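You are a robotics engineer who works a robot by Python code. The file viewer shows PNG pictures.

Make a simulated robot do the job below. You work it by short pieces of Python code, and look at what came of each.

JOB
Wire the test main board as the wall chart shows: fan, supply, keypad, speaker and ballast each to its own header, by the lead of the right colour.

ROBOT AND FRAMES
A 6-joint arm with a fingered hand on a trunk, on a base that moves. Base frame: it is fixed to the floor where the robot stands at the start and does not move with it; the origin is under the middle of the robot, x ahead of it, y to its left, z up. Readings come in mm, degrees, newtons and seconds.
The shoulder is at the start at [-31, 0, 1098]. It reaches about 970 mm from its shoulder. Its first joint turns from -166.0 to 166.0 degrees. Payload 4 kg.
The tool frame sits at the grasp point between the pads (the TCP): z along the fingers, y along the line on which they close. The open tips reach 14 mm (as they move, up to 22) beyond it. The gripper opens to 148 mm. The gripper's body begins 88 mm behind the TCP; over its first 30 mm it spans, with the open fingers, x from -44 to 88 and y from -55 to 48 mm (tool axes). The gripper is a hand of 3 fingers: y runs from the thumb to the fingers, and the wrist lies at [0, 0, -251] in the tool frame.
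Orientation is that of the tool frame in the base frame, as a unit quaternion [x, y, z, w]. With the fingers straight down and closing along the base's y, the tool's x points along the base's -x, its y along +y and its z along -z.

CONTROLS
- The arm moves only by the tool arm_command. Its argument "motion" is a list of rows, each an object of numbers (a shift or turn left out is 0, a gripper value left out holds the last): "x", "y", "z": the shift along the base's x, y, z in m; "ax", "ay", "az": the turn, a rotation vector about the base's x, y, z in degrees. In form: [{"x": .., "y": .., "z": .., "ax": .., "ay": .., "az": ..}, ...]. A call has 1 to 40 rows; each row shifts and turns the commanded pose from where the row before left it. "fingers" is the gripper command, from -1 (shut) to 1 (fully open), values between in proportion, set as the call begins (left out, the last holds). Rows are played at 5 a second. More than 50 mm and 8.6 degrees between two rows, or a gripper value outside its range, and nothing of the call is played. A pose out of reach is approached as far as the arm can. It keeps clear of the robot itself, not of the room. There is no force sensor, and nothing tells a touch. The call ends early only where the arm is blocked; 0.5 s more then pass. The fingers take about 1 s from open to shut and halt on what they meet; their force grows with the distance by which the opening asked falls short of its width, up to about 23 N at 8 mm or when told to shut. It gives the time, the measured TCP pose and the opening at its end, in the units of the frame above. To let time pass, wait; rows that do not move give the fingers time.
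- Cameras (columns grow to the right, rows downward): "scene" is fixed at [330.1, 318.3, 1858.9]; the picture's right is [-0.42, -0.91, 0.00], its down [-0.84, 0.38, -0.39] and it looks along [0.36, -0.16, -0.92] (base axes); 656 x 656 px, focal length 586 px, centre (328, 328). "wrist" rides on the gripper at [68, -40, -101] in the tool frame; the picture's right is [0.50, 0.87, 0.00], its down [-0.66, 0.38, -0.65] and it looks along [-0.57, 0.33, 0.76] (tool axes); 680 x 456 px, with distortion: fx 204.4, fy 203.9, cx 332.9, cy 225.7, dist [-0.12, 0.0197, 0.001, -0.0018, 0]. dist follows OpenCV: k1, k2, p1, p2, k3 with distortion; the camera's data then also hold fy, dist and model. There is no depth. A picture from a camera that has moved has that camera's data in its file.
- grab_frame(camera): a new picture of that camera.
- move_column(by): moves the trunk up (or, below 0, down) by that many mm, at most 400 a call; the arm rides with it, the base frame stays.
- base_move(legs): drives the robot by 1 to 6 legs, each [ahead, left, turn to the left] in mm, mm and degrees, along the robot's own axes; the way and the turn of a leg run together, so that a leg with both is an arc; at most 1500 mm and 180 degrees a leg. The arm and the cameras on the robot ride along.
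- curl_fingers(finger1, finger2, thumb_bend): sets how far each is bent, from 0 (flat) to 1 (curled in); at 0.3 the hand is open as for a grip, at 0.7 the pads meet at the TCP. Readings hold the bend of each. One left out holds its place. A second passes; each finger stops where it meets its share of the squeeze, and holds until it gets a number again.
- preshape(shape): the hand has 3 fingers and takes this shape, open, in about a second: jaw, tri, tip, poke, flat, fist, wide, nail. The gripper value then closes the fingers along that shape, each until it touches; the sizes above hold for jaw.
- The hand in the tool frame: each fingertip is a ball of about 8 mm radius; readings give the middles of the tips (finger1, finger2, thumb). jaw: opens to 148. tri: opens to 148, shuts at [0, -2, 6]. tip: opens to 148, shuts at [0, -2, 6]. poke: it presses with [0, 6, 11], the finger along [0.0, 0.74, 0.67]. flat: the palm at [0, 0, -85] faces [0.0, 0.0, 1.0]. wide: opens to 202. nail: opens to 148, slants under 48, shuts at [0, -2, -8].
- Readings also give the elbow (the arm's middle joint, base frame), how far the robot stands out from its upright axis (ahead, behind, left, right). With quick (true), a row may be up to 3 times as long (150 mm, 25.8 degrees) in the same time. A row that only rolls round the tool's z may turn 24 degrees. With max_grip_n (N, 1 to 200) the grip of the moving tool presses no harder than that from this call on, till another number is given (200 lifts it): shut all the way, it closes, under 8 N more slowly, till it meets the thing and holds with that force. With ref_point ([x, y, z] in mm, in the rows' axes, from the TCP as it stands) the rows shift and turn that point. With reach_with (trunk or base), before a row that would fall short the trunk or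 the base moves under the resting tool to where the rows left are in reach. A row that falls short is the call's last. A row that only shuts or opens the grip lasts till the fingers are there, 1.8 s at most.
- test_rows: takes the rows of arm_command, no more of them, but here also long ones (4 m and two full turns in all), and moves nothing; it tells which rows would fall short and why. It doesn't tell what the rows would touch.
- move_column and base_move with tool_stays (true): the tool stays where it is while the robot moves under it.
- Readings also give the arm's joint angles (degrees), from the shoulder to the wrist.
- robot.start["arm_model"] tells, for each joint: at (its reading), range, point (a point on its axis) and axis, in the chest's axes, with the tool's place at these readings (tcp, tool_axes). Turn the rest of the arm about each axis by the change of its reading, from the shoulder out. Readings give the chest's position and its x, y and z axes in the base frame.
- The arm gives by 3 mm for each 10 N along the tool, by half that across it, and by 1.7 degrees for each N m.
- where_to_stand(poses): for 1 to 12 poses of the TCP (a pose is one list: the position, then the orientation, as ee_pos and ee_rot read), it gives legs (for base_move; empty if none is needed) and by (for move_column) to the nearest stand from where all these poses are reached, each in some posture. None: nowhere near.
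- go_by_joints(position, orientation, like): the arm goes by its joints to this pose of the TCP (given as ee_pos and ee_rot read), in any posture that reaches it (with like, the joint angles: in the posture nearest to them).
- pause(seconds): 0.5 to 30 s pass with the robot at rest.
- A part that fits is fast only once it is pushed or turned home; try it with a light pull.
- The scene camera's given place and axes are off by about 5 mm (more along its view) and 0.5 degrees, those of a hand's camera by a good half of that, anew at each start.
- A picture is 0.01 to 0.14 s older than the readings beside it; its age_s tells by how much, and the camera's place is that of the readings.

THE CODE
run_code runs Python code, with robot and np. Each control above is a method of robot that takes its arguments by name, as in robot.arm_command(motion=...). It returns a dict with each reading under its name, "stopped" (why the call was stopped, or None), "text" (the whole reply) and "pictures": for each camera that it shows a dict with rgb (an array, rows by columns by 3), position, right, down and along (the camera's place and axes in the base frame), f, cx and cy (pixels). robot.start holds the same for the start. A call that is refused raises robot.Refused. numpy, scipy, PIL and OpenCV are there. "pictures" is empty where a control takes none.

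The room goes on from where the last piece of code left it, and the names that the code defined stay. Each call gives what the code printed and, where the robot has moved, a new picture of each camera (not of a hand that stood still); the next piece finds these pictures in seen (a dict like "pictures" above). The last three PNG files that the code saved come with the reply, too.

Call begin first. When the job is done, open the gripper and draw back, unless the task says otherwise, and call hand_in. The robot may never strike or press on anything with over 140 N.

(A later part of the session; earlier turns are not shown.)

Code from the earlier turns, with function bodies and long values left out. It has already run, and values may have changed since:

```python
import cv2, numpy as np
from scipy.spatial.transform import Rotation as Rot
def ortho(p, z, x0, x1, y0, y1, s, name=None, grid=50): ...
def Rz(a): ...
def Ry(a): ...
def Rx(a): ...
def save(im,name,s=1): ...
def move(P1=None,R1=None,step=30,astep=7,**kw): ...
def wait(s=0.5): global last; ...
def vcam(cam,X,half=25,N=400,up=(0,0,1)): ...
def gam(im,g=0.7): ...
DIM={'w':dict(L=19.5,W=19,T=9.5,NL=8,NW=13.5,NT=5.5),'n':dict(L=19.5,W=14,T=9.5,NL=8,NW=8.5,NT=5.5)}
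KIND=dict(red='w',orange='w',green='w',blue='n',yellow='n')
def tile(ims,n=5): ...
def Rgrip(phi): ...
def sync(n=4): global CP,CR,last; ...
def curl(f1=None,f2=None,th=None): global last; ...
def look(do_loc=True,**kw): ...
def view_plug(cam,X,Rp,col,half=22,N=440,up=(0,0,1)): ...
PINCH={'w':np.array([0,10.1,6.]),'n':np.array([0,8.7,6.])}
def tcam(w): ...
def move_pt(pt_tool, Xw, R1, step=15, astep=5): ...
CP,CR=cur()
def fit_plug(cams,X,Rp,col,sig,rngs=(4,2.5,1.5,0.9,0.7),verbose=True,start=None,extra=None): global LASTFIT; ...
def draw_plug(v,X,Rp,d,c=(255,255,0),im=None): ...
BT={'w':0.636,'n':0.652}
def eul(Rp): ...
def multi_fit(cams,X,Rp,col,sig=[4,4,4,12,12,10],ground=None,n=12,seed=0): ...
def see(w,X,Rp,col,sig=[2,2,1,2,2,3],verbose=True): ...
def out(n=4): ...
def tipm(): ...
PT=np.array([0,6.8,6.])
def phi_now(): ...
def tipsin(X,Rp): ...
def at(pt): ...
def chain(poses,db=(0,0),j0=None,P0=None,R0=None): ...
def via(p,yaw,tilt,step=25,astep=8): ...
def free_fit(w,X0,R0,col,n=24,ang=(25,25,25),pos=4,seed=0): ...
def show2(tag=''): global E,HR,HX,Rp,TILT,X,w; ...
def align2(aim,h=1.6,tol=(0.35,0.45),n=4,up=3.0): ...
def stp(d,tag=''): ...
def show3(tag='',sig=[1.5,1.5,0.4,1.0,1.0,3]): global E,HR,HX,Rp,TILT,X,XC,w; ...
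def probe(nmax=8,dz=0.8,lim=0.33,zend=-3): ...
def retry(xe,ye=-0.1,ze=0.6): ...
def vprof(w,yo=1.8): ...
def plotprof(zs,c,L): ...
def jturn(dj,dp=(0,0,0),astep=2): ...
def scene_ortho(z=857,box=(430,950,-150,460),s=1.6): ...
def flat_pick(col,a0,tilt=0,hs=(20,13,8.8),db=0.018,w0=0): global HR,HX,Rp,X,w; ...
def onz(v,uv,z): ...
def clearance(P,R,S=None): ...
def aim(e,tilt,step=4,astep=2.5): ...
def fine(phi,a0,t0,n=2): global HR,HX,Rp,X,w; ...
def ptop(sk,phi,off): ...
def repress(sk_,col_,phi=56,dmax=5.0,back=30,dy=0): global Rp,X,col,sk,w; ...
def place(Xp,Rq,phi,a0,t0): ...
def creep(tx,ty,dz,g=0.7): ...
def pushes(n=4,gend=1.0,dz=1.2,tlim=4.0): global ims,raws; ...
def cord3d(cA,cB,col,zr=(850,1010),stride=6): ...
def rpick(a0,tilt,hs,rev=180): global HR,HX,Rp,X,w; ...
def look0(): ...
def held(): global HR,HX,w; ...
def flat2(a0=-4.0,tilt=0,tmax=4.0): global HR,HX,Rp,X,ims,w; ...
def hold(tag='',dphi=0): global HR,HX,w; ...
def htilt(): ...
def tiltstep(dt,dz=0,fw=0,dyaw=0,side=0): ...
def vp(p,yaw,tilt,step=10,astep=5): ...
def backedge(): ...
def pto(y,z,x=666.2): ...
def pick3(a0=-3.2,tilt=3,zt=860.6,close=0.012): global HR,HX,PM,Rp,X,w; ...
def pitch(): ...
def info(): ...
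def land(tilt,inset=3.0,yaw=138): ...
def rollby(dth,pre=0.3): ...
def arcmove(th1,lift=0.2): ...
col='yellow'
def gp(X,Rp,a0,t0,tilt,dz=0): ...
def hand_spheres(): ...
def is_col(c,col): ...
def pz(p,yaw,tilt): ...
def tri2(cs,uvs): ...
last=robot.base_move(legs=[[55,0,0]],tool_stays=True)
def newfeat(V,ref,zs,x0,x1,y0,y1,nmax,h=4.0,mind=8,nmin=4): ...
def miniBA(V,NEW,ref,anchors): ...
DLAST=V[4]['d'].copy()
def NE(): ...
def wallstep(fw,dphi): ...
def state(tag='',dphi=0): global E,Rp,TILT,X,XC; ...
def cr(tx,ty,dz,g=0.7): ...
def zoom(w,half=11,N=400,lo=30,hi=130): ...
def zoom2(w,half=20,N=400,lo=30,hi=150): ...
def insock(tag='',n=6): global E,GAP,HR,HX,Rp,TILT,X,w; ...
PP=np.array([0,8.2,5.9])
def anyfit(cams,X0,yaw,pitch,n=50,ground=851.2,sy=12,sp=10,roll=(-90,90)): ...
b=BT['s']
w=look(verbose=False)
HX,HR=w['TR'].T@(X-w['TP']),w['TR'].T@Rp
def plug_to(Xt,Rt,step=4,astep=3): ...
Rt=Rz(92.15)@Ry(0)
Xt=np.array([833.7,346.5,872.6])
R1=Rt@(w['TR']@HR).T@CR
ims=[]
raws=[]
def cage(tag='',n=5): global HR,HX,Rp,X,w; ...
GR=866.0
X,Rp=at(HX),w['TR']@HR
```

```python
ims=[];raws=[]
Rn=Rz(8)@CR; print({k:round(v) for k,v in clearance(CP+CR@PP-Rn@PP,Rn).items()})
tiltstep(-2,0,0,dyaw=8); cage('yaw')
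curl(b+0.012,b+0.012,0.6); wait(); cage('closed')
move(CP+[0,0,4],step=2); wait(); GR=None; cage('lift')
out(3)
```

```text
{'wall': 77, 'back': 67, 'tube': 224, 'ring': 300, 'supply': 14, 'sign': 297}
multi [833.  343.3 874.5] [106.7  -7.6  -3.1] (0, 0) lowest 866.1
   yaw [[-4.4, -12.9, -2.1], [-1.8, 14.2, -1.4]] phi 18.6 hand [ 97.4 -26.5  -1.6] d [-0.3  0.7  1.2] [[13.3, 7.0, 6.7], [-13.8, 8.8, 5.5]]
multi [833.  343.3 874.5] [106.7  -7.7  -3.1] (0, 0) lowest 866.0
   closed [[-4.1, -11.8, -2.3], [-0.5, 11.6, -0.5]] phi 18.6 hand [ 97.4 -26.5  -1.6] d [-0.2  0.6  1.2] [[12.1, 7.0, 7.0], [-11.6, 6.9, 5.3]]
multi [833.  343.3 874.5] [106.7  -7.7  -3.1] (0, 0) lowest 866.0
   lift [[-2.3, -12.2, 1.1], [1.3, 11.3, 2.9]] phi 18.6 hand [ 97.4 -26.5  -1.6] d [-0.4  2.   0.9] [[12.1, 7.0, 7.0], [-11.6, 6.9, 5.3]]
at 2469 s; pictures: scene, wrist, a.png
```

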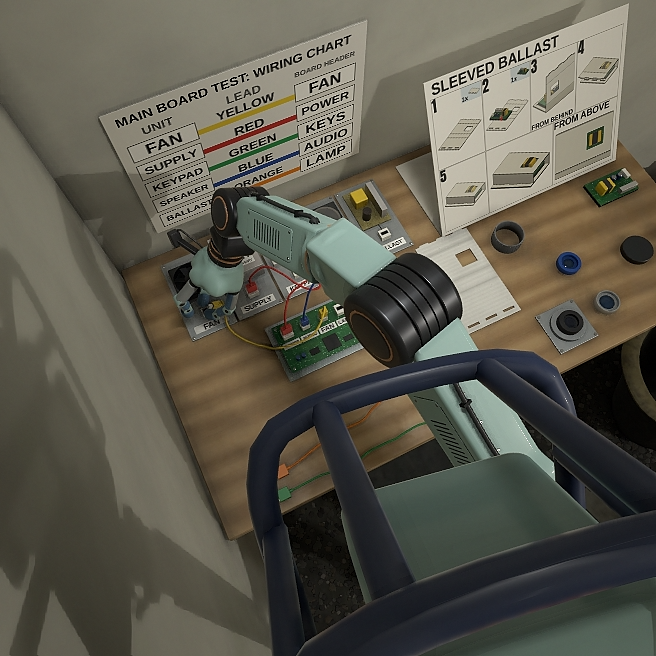

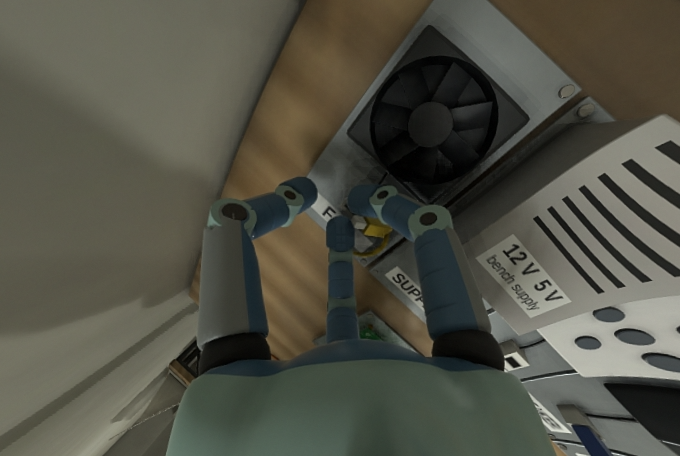

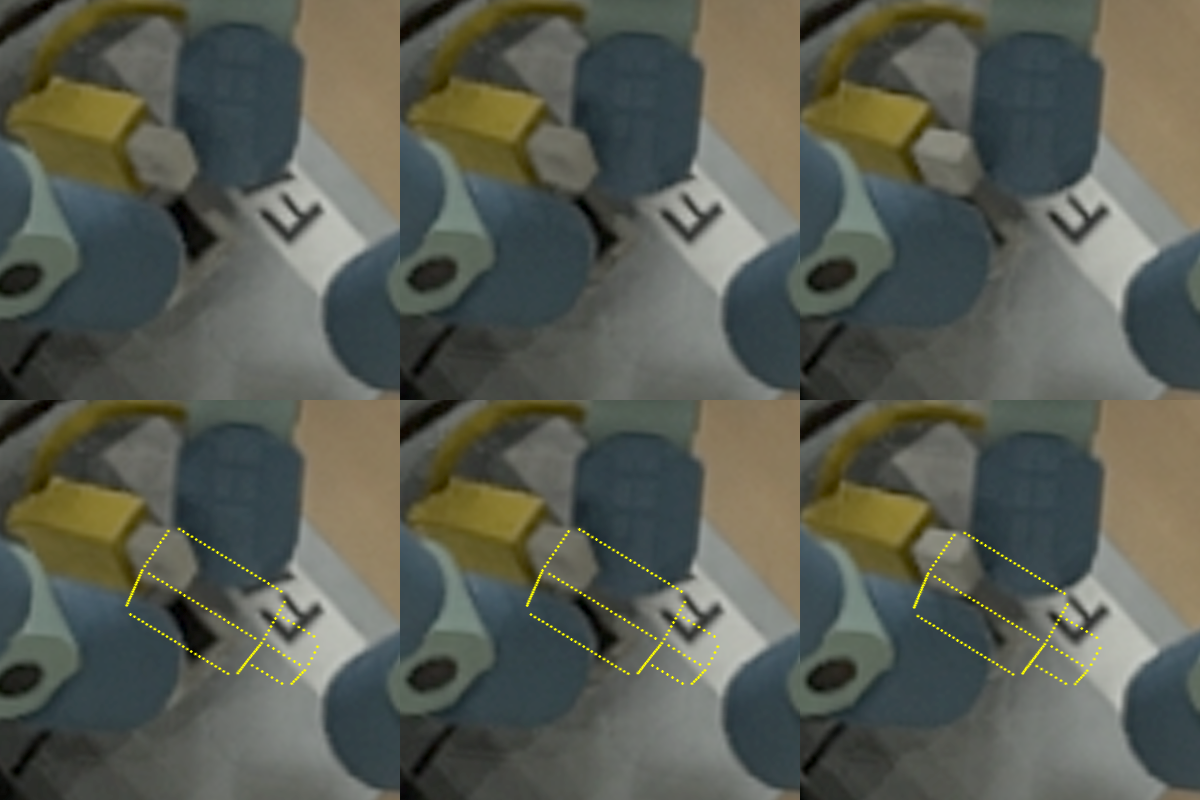

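```python
PP=np.array([0,8.2,5.9]); cams=[]
move(CP+[0,0,12],step=4); curl(0.6,0.6,0.6)
vp((832,330,895),95,12,step=5,astep=4); wait(); w=look(); cams.append(w['cam'])
vp((828,318,895),80,12,step=5,astep=4); wait(); w=look(); cams.append(w['cam'])
KIND['yellow']='n'
X,Rp=anyfit(cams,[836,327,866],95,-30,ground=None,n=60)
save(np.vstack([view_plug(c,X,Rp,col,45,500) for c in cams]),'a.png')
```

```text
loc [ 0.43  0.69  1.73  0.18  0.03 -0.01] inl 17 / 19 med 0.10
loc [ 0.58  0.45  0.62 -0.26  0.24  0.12] inl 21 / 23 med 0.16
133 [836.3 324.2 866.1] [105.8 -40.1  87.9] 854.2
129 [836.3 324.2 866. ] [105.8 -40.1  88.1] 854.2
129 [836.2 324.2 866. ] [105.8 -40.1  88.1] 854.1
129 [836.3 324.2 866. ] [105.7 -40.1  88.2] 854.2
129 [836.3 324.2 866. ] [105.7 -40.2  88.1] 854.2
at 2474 s; pictures: scene, wrist, a.png
```

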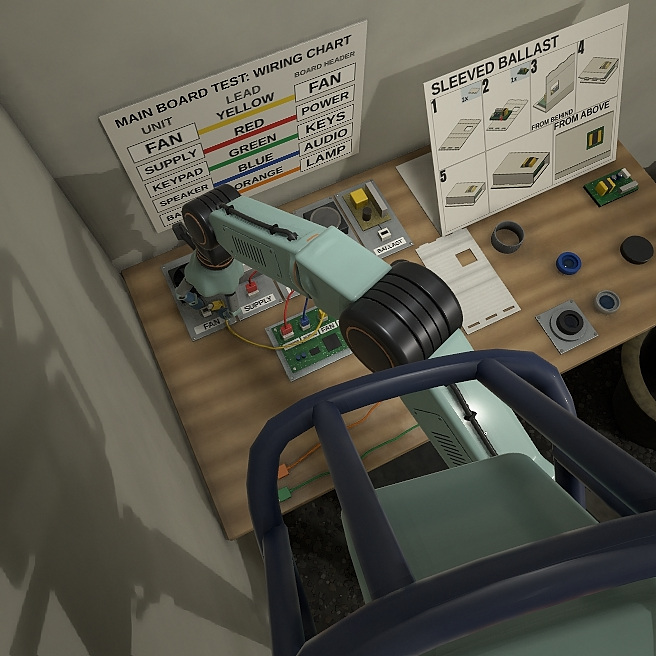

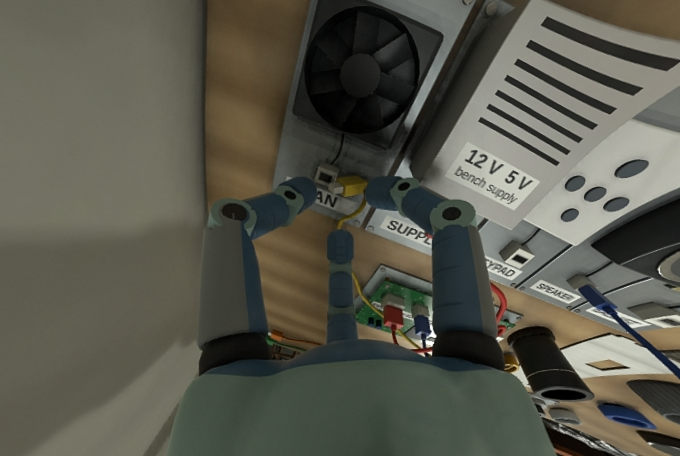

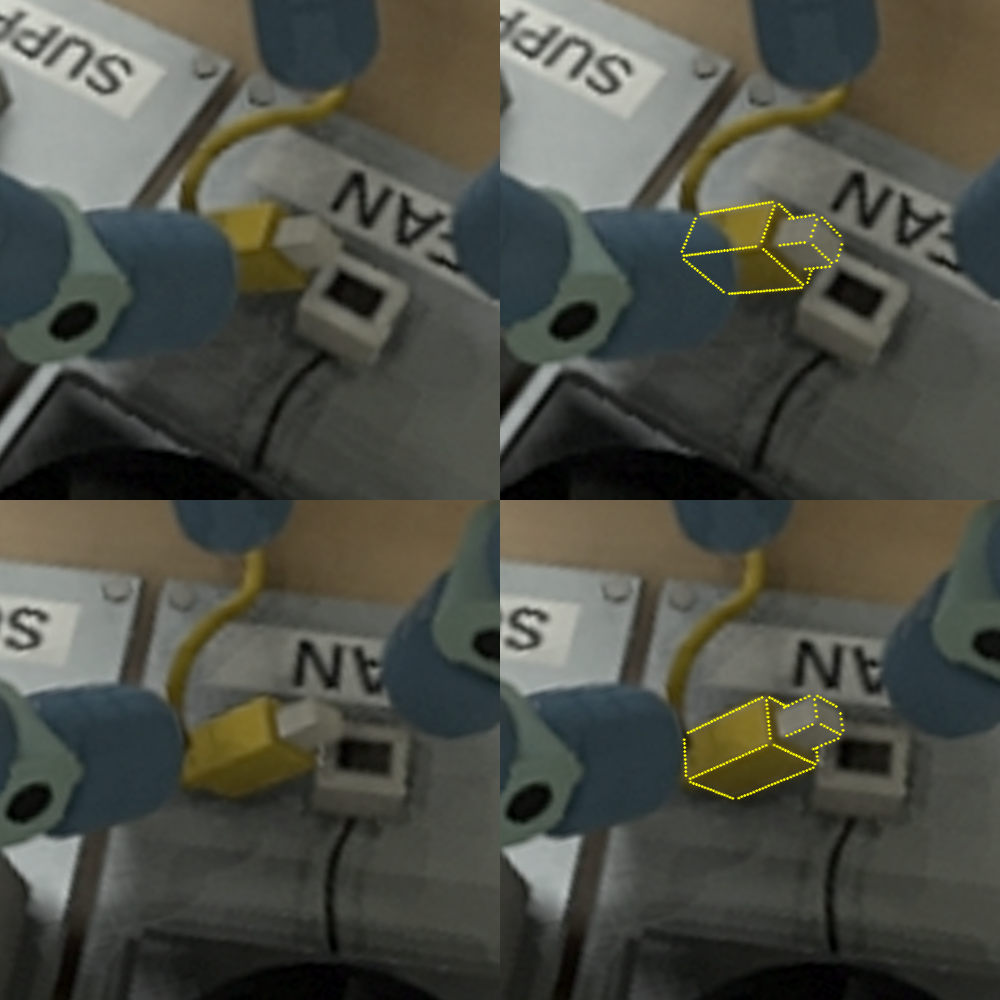

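```python
KIND['yellow']='s'; b=BT['s']; ims=[]
X,Rp=multi_fit(cams,X,Rz(105.8)@Ry(-40.1)@Rx(-2),col,sig=[1,1,1,3,3,3],n=4)
Rq=Rz(105.8)@Ry(-40.1)
curl(b-0.024,b-0.024,0.6); wait(); w=look(verbose=False)
R1=Rz(105.8)@Rgrip(18).T; print({k:round(v) for k,v in clearance(X+Rq@[2,0,1]-R1@tipm(),R1).items()})
for dz in (18,7):
    move_pt(tipm(),X+Rq@[2,0,1]+[0,0,dz]-DLAST[:3],R1,step=5,astep=5); wait(); w=look(verbose=False); X2,R2=see(w,X,Rp,col,sig=[1,1,1,2,2,2]); print(tipsin(X2,R2),w['d'][:3].round(1),w['nf'])
ims.append(view_plug(w['cam'],X2,R2,col,30,400))
curl(b-0.012,b-0.012,0.6); wait(); w=look(verbose=False)
for i in range(2):
    move(CP+0.9*(X2+Rq@[2,0,1]-at(tipm())),step=2); wait(); w=look(verbose=False); X2,R2=see(w,X2,R2,col,sig=[1,1,1,2,2,2]); print(tipsin(X2,R2),at(tipm()).round(1),last['fingertips'][:2])
X,Rp=X2,R2
ims.append(view_plug(w['cam'],X,Rp,col,30,400)); save(tile(ims,2),'b.png')
```

```text
multi [836.2 324.2 866. ] [105.8 -40.2  -1.8] (129, 149) lowest 854.2
{'wall': 78, 'back': 69, 'tube': 246, 'ring': 309, 'supply': 16, 'sign': 331}
  see [836.4 323.9 866.2] [104.7 -39.7  -1.2] 43 49
[[14.7, -16.5, 14.4], [14.3, 15.6, 15.6]] [0.2 0.6 1.7] 18
  see [835.9 323.8 866.5] [108.1 -40.4  -4.2] 43 62
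[[6.1, -17.3, 4.1], [7.2, 14.8, 5.7]] [0.4 1.3 1.2] 17
  see [837.5 323.1 866.5] [108.2 -43.   -3.6] 63 86
[[4.2, -14.6, 0.9], [4.7, 15.5, 1.1]] [836.2 325.4 870.2] [[14.9, 8.5, 5.8], [-15.2, 8.5, 6.6]]
off by [-0.5 -0.3  4.7 -0.1 -0.3  0.1]
  see [837.7 323.1 866.7] [107.9 -44.6  -3.3] 68 87
[[3.4, -14.7, 2.6], [3.0, 15.0, 1.7]] [837.2 323.7 870.5] [[14.5, 8.3, 4.6], [-15.2, 8.5, 6.6]]
at 2483 s; pictures: scene, wrist, b.png
```

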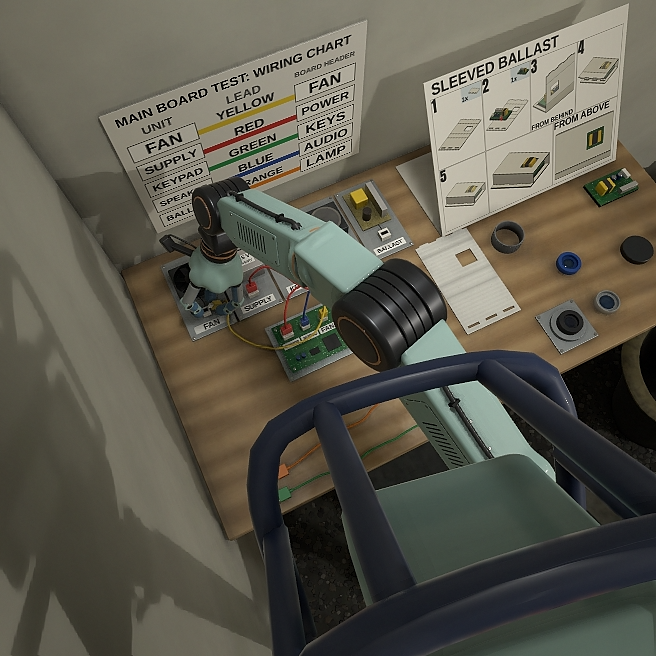

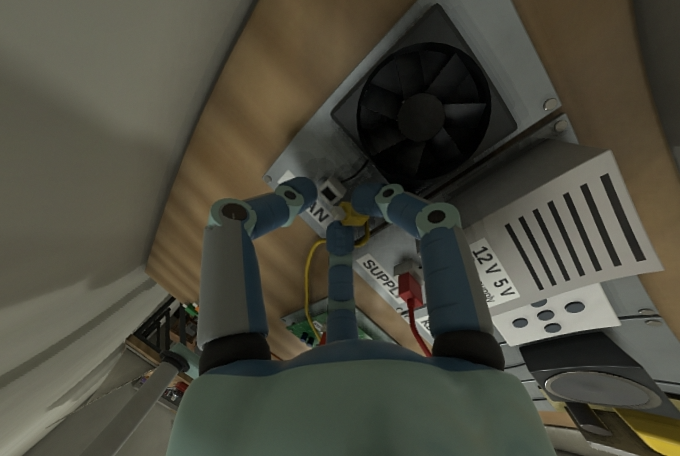

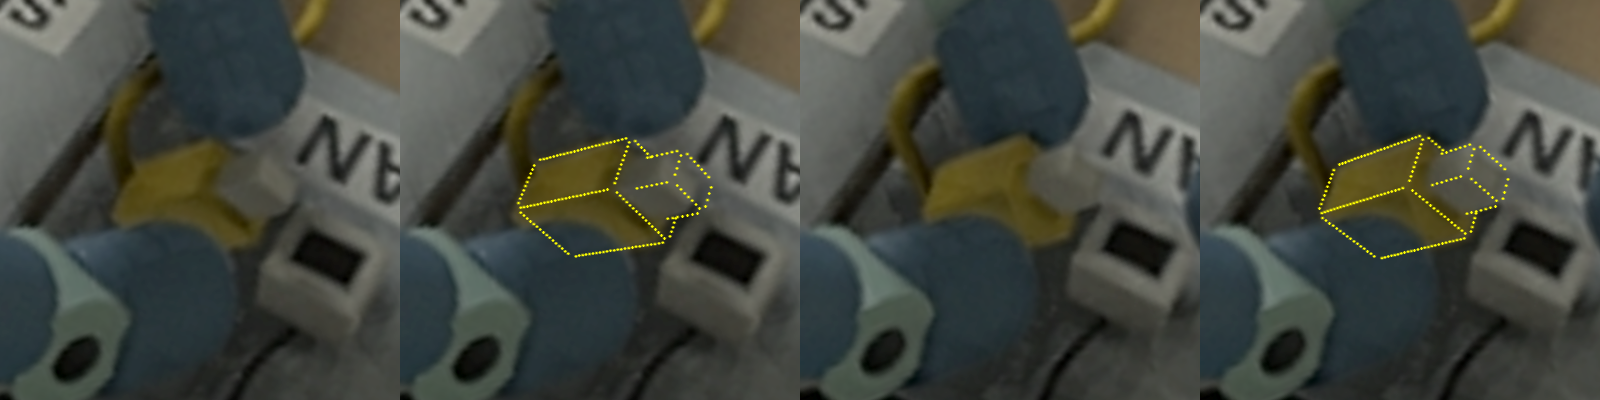

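```python
ims=[];raws=[]
move(CP+[0,0,3.8]); wait(); TY=8.5
tiltstep(-8,0,0,dyaw=2); w=look(verbose=False); X,Rp=see(w,X,Rp,col,sig=[1,1,1,2,2,2]); print(tipsin(X,Rp),at(tipm()).round(1),last['fingertips'][:2],w['d'][:3].round(1))
move(CP+0.9*(X+Rp@[2.5,0,1.2]-at(tipm())),step=2); wait(); w=look(verbose=False); X,Rp=see(w,X,Rp,col,sig=[1,1,1,2,2,2]); print(tipsin(X,Rp),at(tipm()).round(1),last['fingertips'][:2],w['d'][:3].round(1))
save(view_plug(w['cam'],X,Rp,col,35,500),'b.png')
```

```text
see [838.6 323.5 866.3] [106.2 -43.8  -2.9] 20 39
[[5.8, -14.7, 3.2], [4.5, 15.5, 5.0]] [837.7 324.1 872.8] [[15.1, 8.2, 6.1], [-15.2, 8.5, 6.6]] [1.3 1.8 2.6]
off by [-0.9 -2.   3.4 -0.1 -0.2  0.1]
  see [838.2 323.6 866.7] [100.  -39.   -0.3] 32 79
[[3.7, -14.4, 0.0], [-0.2, 15.6, 2.4]] [837.5 324.  868.7] [[15.1, 8.2, 6.1], [-15.2, 8.5, 6.6]] [0.6 1.5 2.1]
at 2487 s; pictures: scene, wrist, b.png
```

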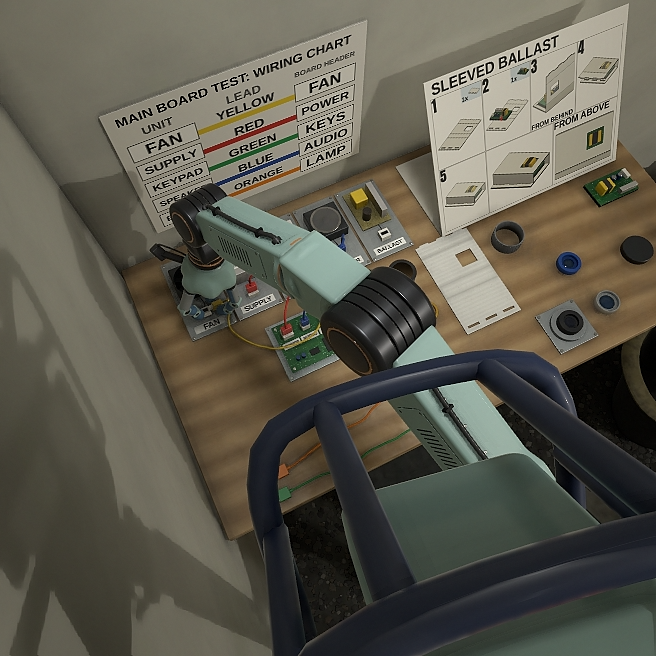

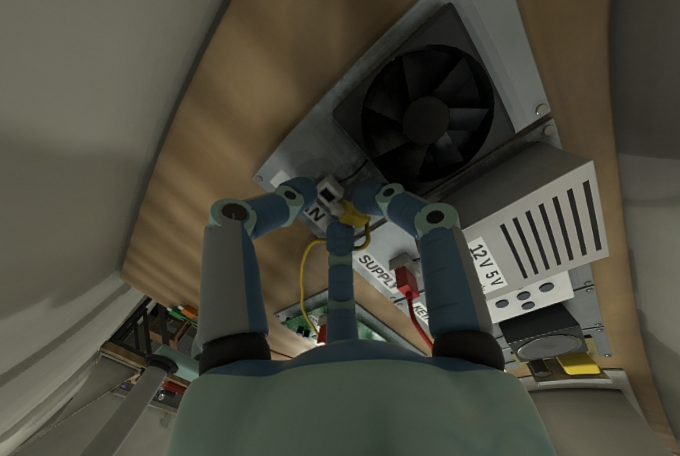

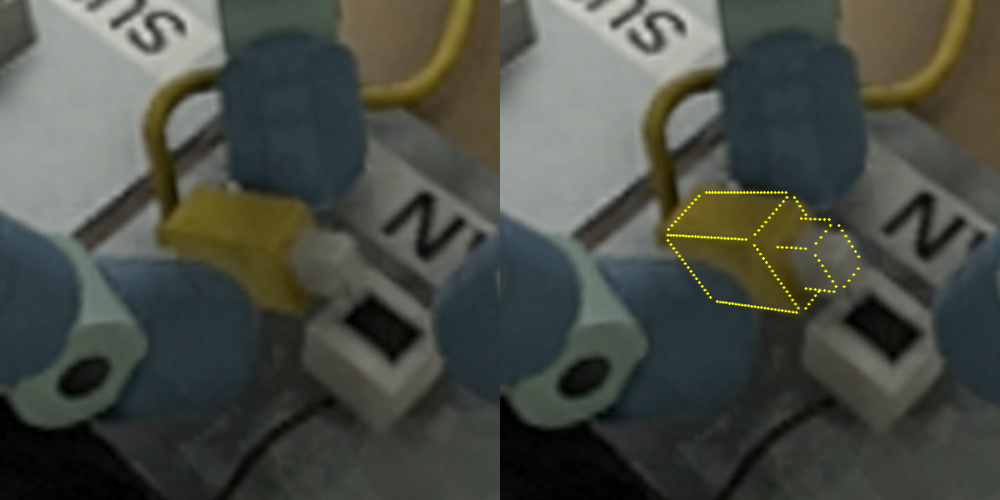

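```python
X,Rp=anyfit([w['cam']],X,95,-38,n=30,ground=854.2,sy=8,sp=6,roll=(-8,8)); print(tipsin(X,Rp),eul(CR@Rgrip(0)))
save(view_plug(w['cam'],X,Rp,col,30,500),'b.png')
```

```text
71 [837.5 322.4 865. ] [103.2 -27.7  -1.9] 854.1
71 [837.4 322.4 864.9] [103.3 -27.6  -2. ] 854.0
70 [836.6 324.8 865.9] [ 90.3 -39.4   5.4] 853.9
70 [837.4 322.4 864.9] [103.2 -27.7  -2. ] 854.0
70 [837.5 322.4 865. ] [103.6 -27.2  -2.2] 854.1
[[4.5, -15.5, 1.7], [1.7, 14.6, 3.4]] [107.8 -10.   -0. ]
at 2487 s; pictures: b.png
```

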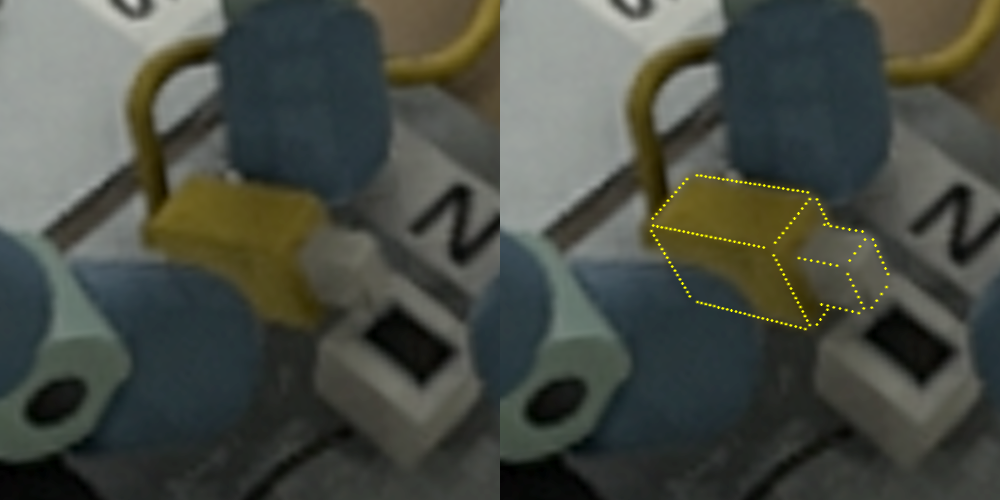

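```python
ims=[];raws=[]; GR=854.1
tiltstep(0,-1.0,-0.3,dyaw=-5); cage('adj')
if LASTFIT['inl']>35:
    curl(b+0.013,b+0.013,0.6); wait(); TY=7; hold('closed'); print(last['fingertips'][:2],HR[:,1].round(2))
    move(CP+[0,0,6],step=3); wait(); hold('lift'); print(last['fingertips'][:2],HR[:,1].round(2))
out(len(ims))
```

```text
multi [836.4 321.9 865. ] [100.1 -26.   -1. ] (64, 87) lowest 854.3
   adj [[1.4, -13.8, 2.7], [0.5, 14.9, 2.7]] phi -16.1 hand [102.8 -10.   -0. ] d [-0.4 -0.1  2.1] [[13.5, 9.2, 5.8], [-15.2, 8.5, 6.6]]
closed phi -18.0 pinch [0.5 0.5 1.4] inl 68 X [835.1 323.6 866.1] [103.7 -28.   -2.3] d [0.9 0.4 1.2] 16 [0.69, 0.65, 0.6]
[[9.6, 4.2, 5.7], [-15.8, 5.6, 6.0]] [-1.    0.    0.03]
lift phi -22.0 pinch [-1.9 -0.7 -1.9] inl 13 X [837.2 324.9 874.2] [102.2 -32.1  -4.5] d [ 1.1  0.8 -0.6] 17 [0.67, 0.67, 0.6]
[[12.2, 6.7, 5.7], [-11.6, 6.8, 5.9]] [-1.   -0.04  0.07]
at 2492 s; pictures: scene, wrist, a.png
```

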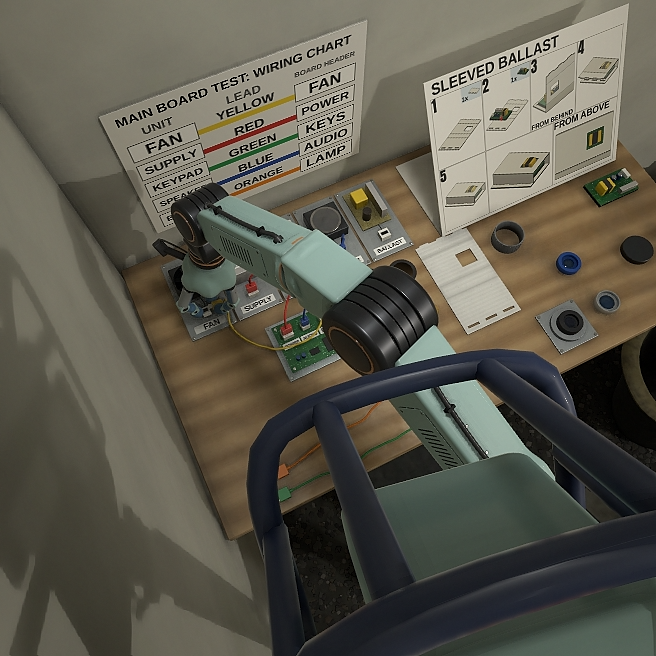

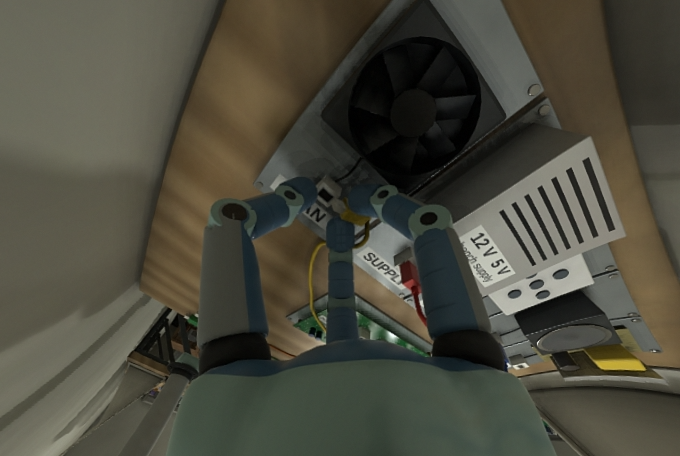

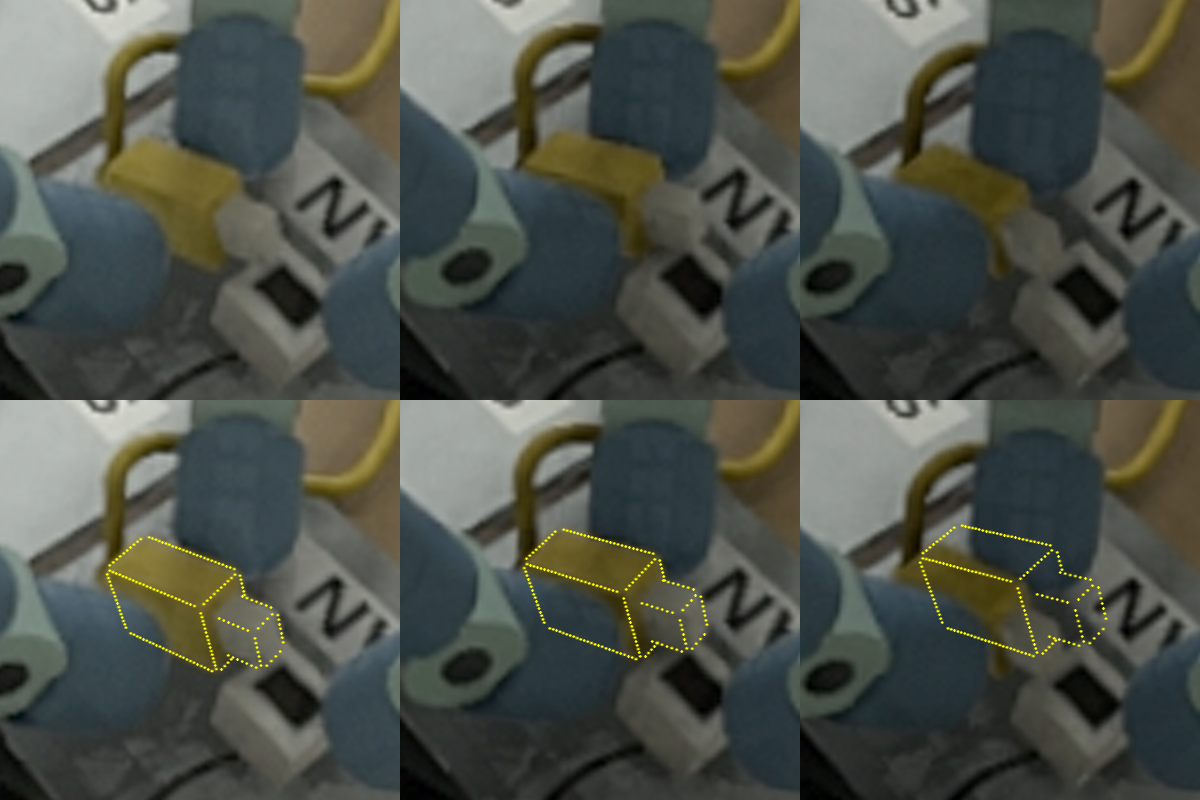

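```python
def refit(phi,a0,t0,n=30,sp=10):
    global HX,HR,w
    w=look(verbose=False); mt=np.array(last['fingertips'][:2]).mean(0); tc=tcam(w); rs=np.random.RandomState(0); res=[]
    for i in range(n):
        R1=Rgrip(phi+rs.randn()*sp)@Rot.from_rotvec(rs.randn(3)*[4,0,4],degrees=True).as_matrix(); X1=mt-R1@(np.array([a0,0,t0])+rs.randn(3)*[2,0.3,1.5])
        X2,R2=fit_plug(tc,X1,R1,col,[3,3,3,5,10,5],rngs=(3,2,1.2,0.8),verbose=False,extra=lambda X,R:[((mt-X)@R[:,1])/0.6])
        res.append((LASTFIT['inl'],X2,R2))
    res.sort(key=lambda r:-r[0])
    for n_,HX,HR in res[:4][::-1]: print(n_,'phi %.1f'%phi_now(),((np.array(last['fingertips'][:2])-HX)@HR).round(1).tolist(),HR[:,1].round(2))
    v=vcam(tc,[0,5,5],30,500,(0,0,-1)); v['rgb']=gam(v['rgb'],0.7); save(np.hstack([v['rgb'].copy(),draw_plug(v,HX,HR,DIM[KIND[col]])]),'a.png')
PP=np.array([0.3,6.8,5.9]); TY=6.8
vp((828,335,890),92,5,step=4,astep=3); wait(); print(last['fingertips'][:2]); refit(-18,3,4)
```

```text
[[8.7, 5.2, 4.8], [-14.0, 7.1, 4.2]]
42 phi -19.3 [[7.6, -11.0, 5.9], [5.2, 11.6, 5.8]] [-1.   -0.02 -0.07]
42 phi -19.6 [[7.5, -10.9, 6.0], [5.0, 11.7, 5.5]] [-1.   -0.01 -0.08]
42 phi -20.0 [[8.0, -11.1, 6.0], [5.1, 11.5, 6.1]] [-1.   -0.04 -0.07]
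43 phi -19.6 [[7.7, -10.9, 6.0], [5.0, 11.7, 5.7]] [-1.   -0.02 -0.08]
at 2494 s; pictures: scene, wrist, a.png
```

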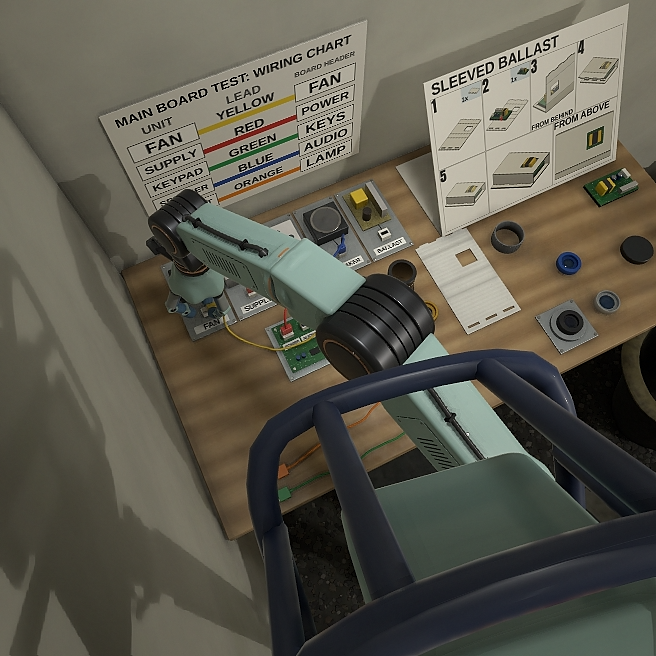

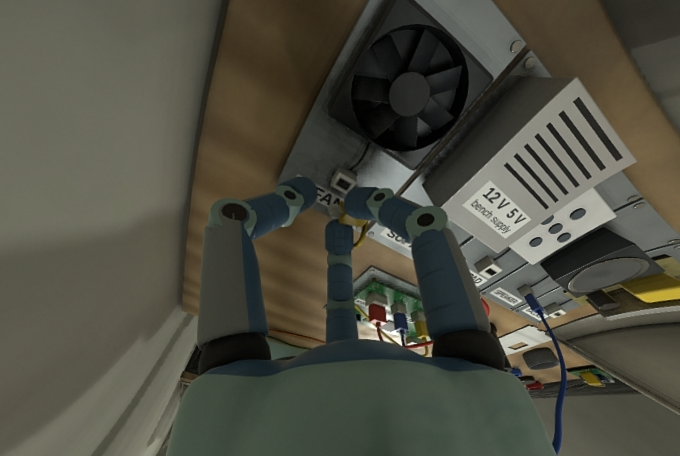

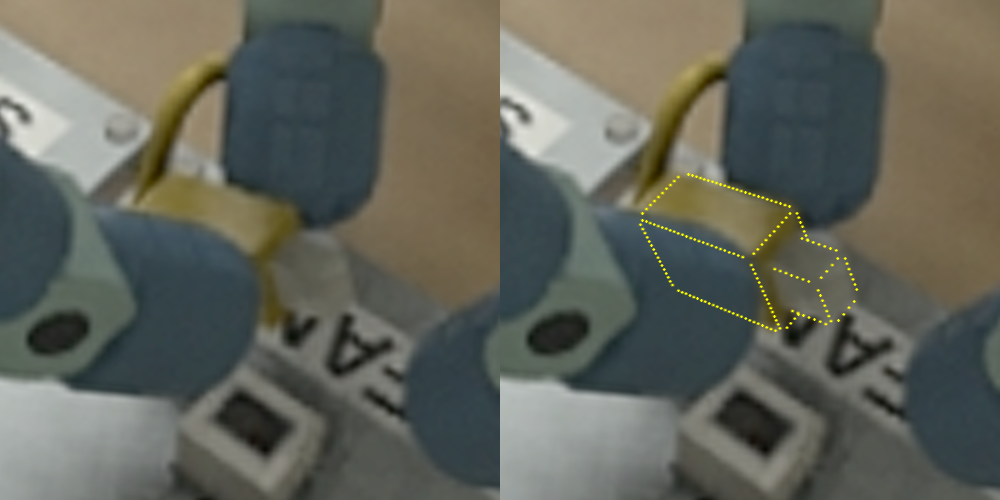

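```python
PP=np.array([-2.6,6.2,4.5]); TY=6.2
wp=[((770,335,888),95,0),((650,335,885),120,0),((540,300,885),142,0),((480,200,888),168,0),((470,90,888),192,0),((515,-30,888),215,0)]
chain([(str(a[0]),pz(*a)) for a in wp])
ims=[];raws=[]
for a in wp[:3]:
    vp(*a,step=10,astep=5); wait(); hold('w')
out(3)
```

```text
(770, 335, 888) [-29.  36.   0.  76.  -6.  60. 117.] e0.0 wall 48
(650, 335, 885) [-36.  22.   0. 102.  -8.  47. 102.] e0.0 wall 18
(540, 300, 885) [-42.  10.   0. 124. -11.  38.  89.] e0.0 wall 38
(480, 200, 888) [-35.  -4.   0. 144. -11.  33.  56.] e0.0 wall 142
(470, 90, 888) [-10. -13.   0. 152.  -4.  31.   2.] e0.0 ring 157
(515, -30, 888) [ 19.  -5.   0. 143.   6.  32. -59.] e0.0 ring 94
w phi -15.3 pinch [6.4 0.1 4.7] inl 49 X [767.5 329.9 882.2] [ 95.5 -15.3   4.2] d [-1.4  0.8  2.7] 19 [0.69, 0.66, 0.6]
w phi -16.1 pinch [ 6.3 -0.1  5. ] inl 36 X [651.8 331.  876. ] [122.3 -16.1   3.5] d [-1.7  1.   1.6] 5 [0.69, 0.66, 0.6]
w phi -16.0 pinch [6.1 0.2 4.7] inl 36 X [544.4 295.4 875.7] [144.4 -16.    2.3] d [-1.  -0.9 -0.2] 1 [0.69, 0.66, 0.6]
at 2503 s; pictures: scene, wrist, a.png
```

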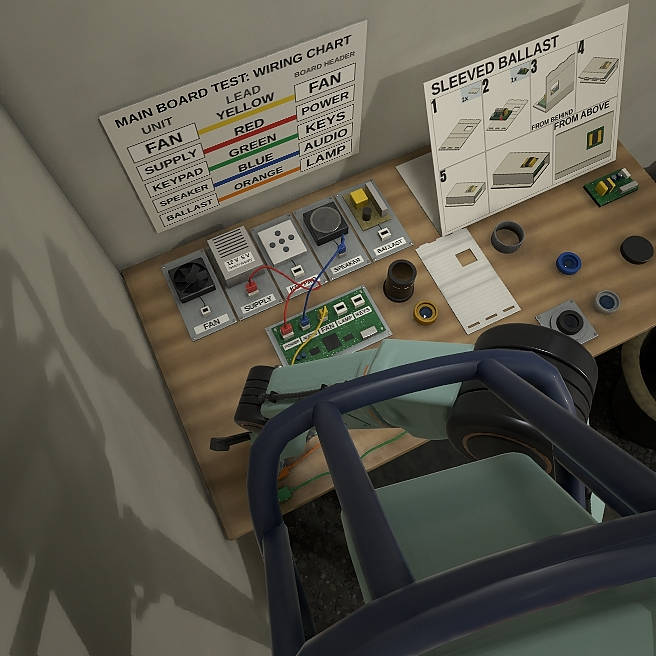

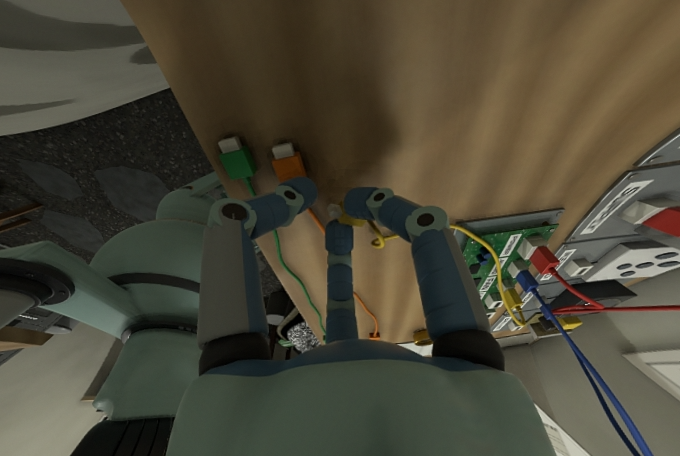

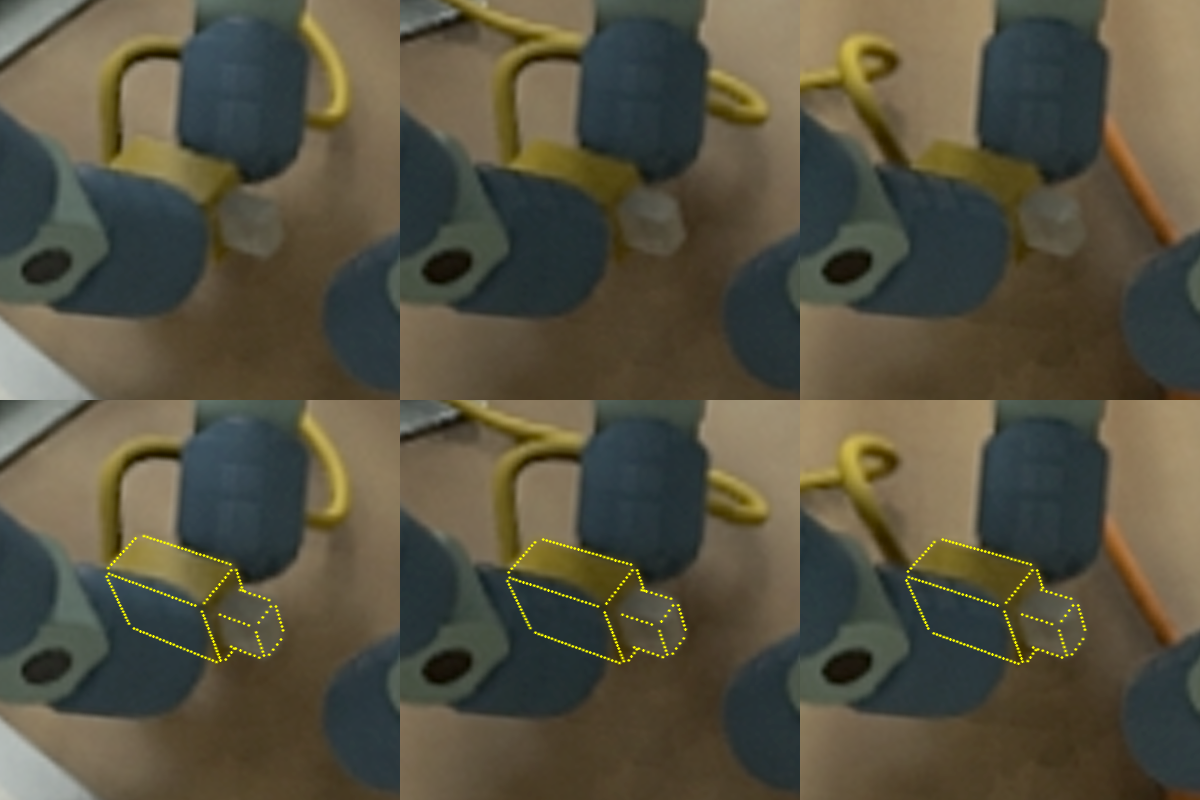

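```python
move(CP+[0,0,12]); 
last=robot.base_move(legs=[[-100,0,0]],tool_stays=True); print(last['stopped'],last['robot x, y, heading'],last['chest position'],last['ee_pos']); sync(); DLAST=np.zeros(6)
wp=[((490,200,888),168,0),((460,110,885),188,0),((448,95,882),191,0)]
chain([(str(a[0]),pz(*a)) for a in wp])
ims=[];raws=[]
for a in wp[:2]:
    vp(*a,step=8,astep=5); wait(); hold('w')
out(2); save(scene_ortho(box=(400,800,-100,330),s=2.2),'b.png')
```

```text
None [176.9, 50.7, 1.0] [109.8, 48.0, 1051.6] [539.1, 303.4, 900.8]
sync [538.  302.5 901.2] [0.6 0.5 0.5]
(490, 200, 888) [-25.   6.   0. 127.  -7.  38.  43.] e0.0 wall 142
(460, 110, 885) [-11.  -1.   0. 137.  -4.  33.   7.] e0.0 ring 174
(448, 95, 882) [ -9.  -2.   0. 140.  -3.  32.   1.] e0.0 ring 176
w phi -17.2 pinch [6.5 0.1 4.5] inl 41 X [494.8 199.  880.4] [170.7 -17.2   2.7] d [0. 0. 0.] 0 [0.69, 0.66, 0.6]
w phi -16.2 pinch [6.2 0.2 4.3] inl 58 X [464.6 110.9 877.8] [-169.2  -16.2    2.1] d [0. 0. 0.] 0 [0.69, 0.66, 0.6]
at 2519 s; pictures: scene, wrist, a.png, b.png
```

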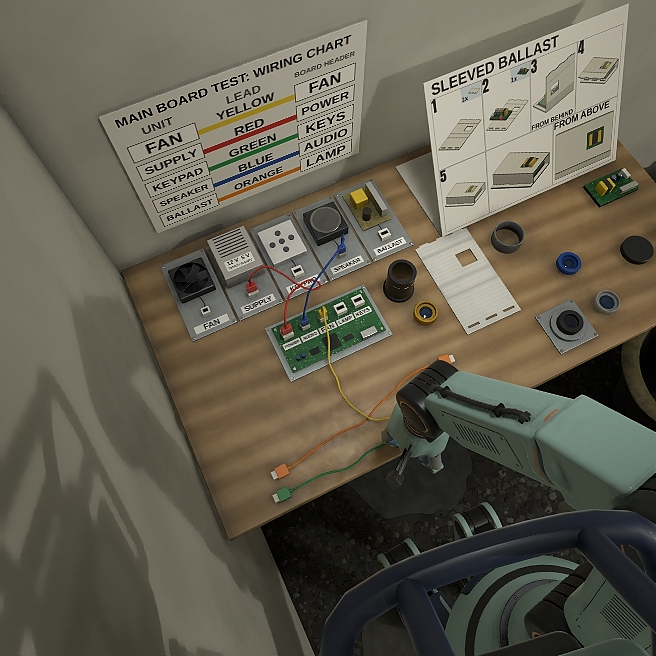

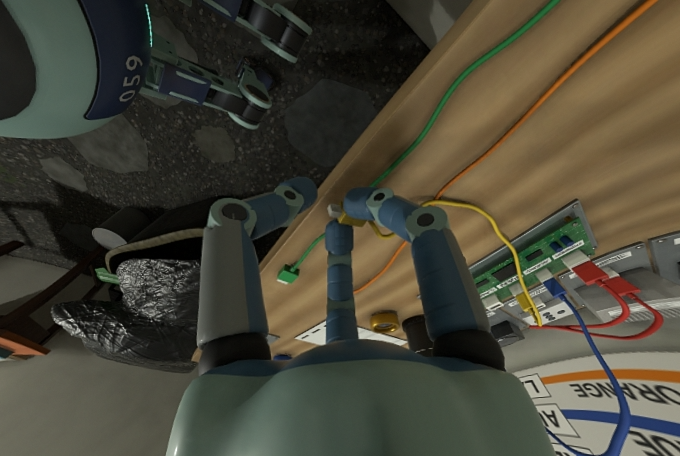

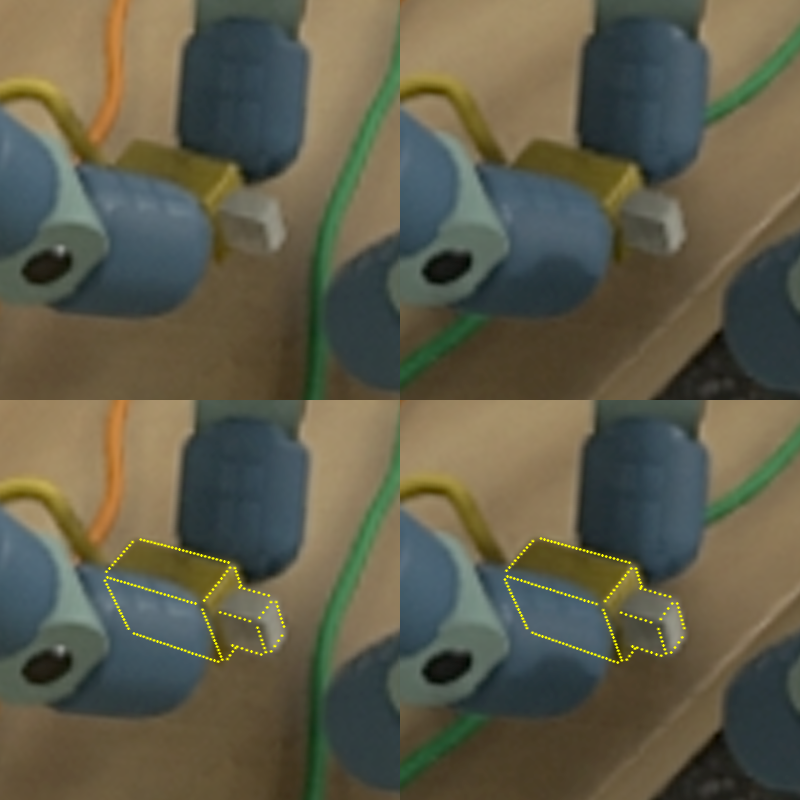

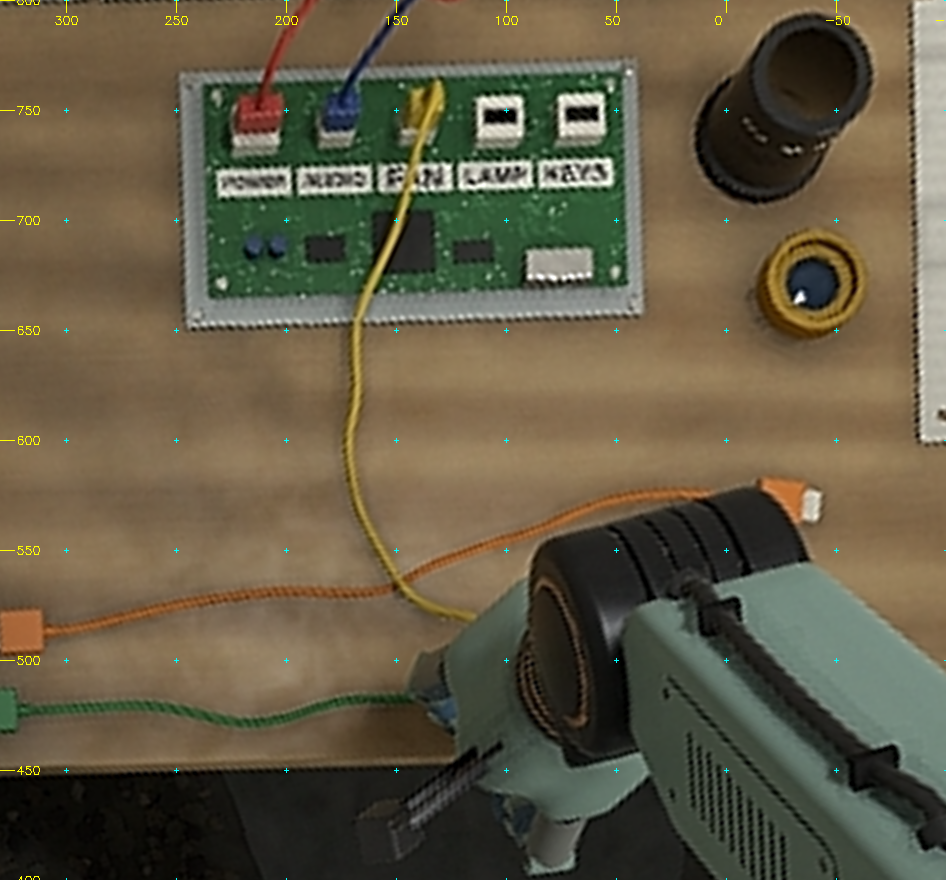

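```python
import inspect
print(DIM,BT,PINCH,KIND,PT)
s=robot.grab_frame(camera='scene')['pictures']['scene']
save(ortho(s,856,420,900,-120,440,2,grid=50),'a.png')
wv=robot.grab_frame(camera='wrist')['pictures']['wrist']; save(wv['rgb'],'b.png')
print(last['text'])
```

```text
{'w': {'L': np.float64(19.930228218617323), 'W': np.float64(18.864347746207276), 'T': np.float64(9.593018615028017), 'NL': np.float64(7.7142315614795915), 'NW': np.float64(12.856745992419429), 'NT': np.float64(5.710079642027661)}, 'n': {'L': np.float64(19.930228218617323), 'W': np.float64(13.864347746207276), 'T': np.float64(9.593018615028017), 'NL': np.float64(7.7142315614795915), 'NW': np.float64(7.8567459924194285), 'NT': np.float64(5.710079642027661)}, 's': {'L': np.float64(19.930228218617323), 'W': np.float64(9.593018615028017), 'T': np.float64(13.864347746207276), 'NL': np.float64(7.7142315614795915), 'NW': np.float64(5.710079642027661), 'NT': np.float64(7.8567459924194285)}} {'w': 0.636, 'n': 0.652, 's': 0.6657} {'w': array([ 0. , 10.1,  6. ]), 'n': array([0. , 8.7, 6. ]), 's': array([0. , 7.4, 6. ])} {'red': 'w', 'orange': 'w', 'green': 'w', 'blue': 'n', 'yellow': 's'} [0.  6.8 6. ]
t: 2518.9
ee_pos: [455.6, 112.1, 890.2]
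ee_rot: [0.656, 0.755, -0.004, 0.0]
gripper_width: 18.3
shape: fingers
bend: [0.69, 0.66, 0.6]
fingertips: [[8.7, 5.2, 4.8], [-14.0, 7.1, 4.2], [0.0, -27.5, 6.2]]
joint angles: [-11.3, -0.3, 0.0, 136.4, -4.2, 34.1, 7.3]
elbow: [239.2, 58.2, 1408.4]
trunk travel left (down, up): [-197.0, 120.0]
robot x, y, heading: [176.7, 50.7, 1.0]
stands out: [337.0, 309.0, 346.0, 260.0]
chest position: [108.9, 49.6, 1050.9]
chest axes: [[0.9836, 0.0119, -0.1798], [-0.0121, 0.9999, 0.0], [0.1798, 0.0022, 0.9837]]
at 2519 s; pictures: a.png, b.png
```

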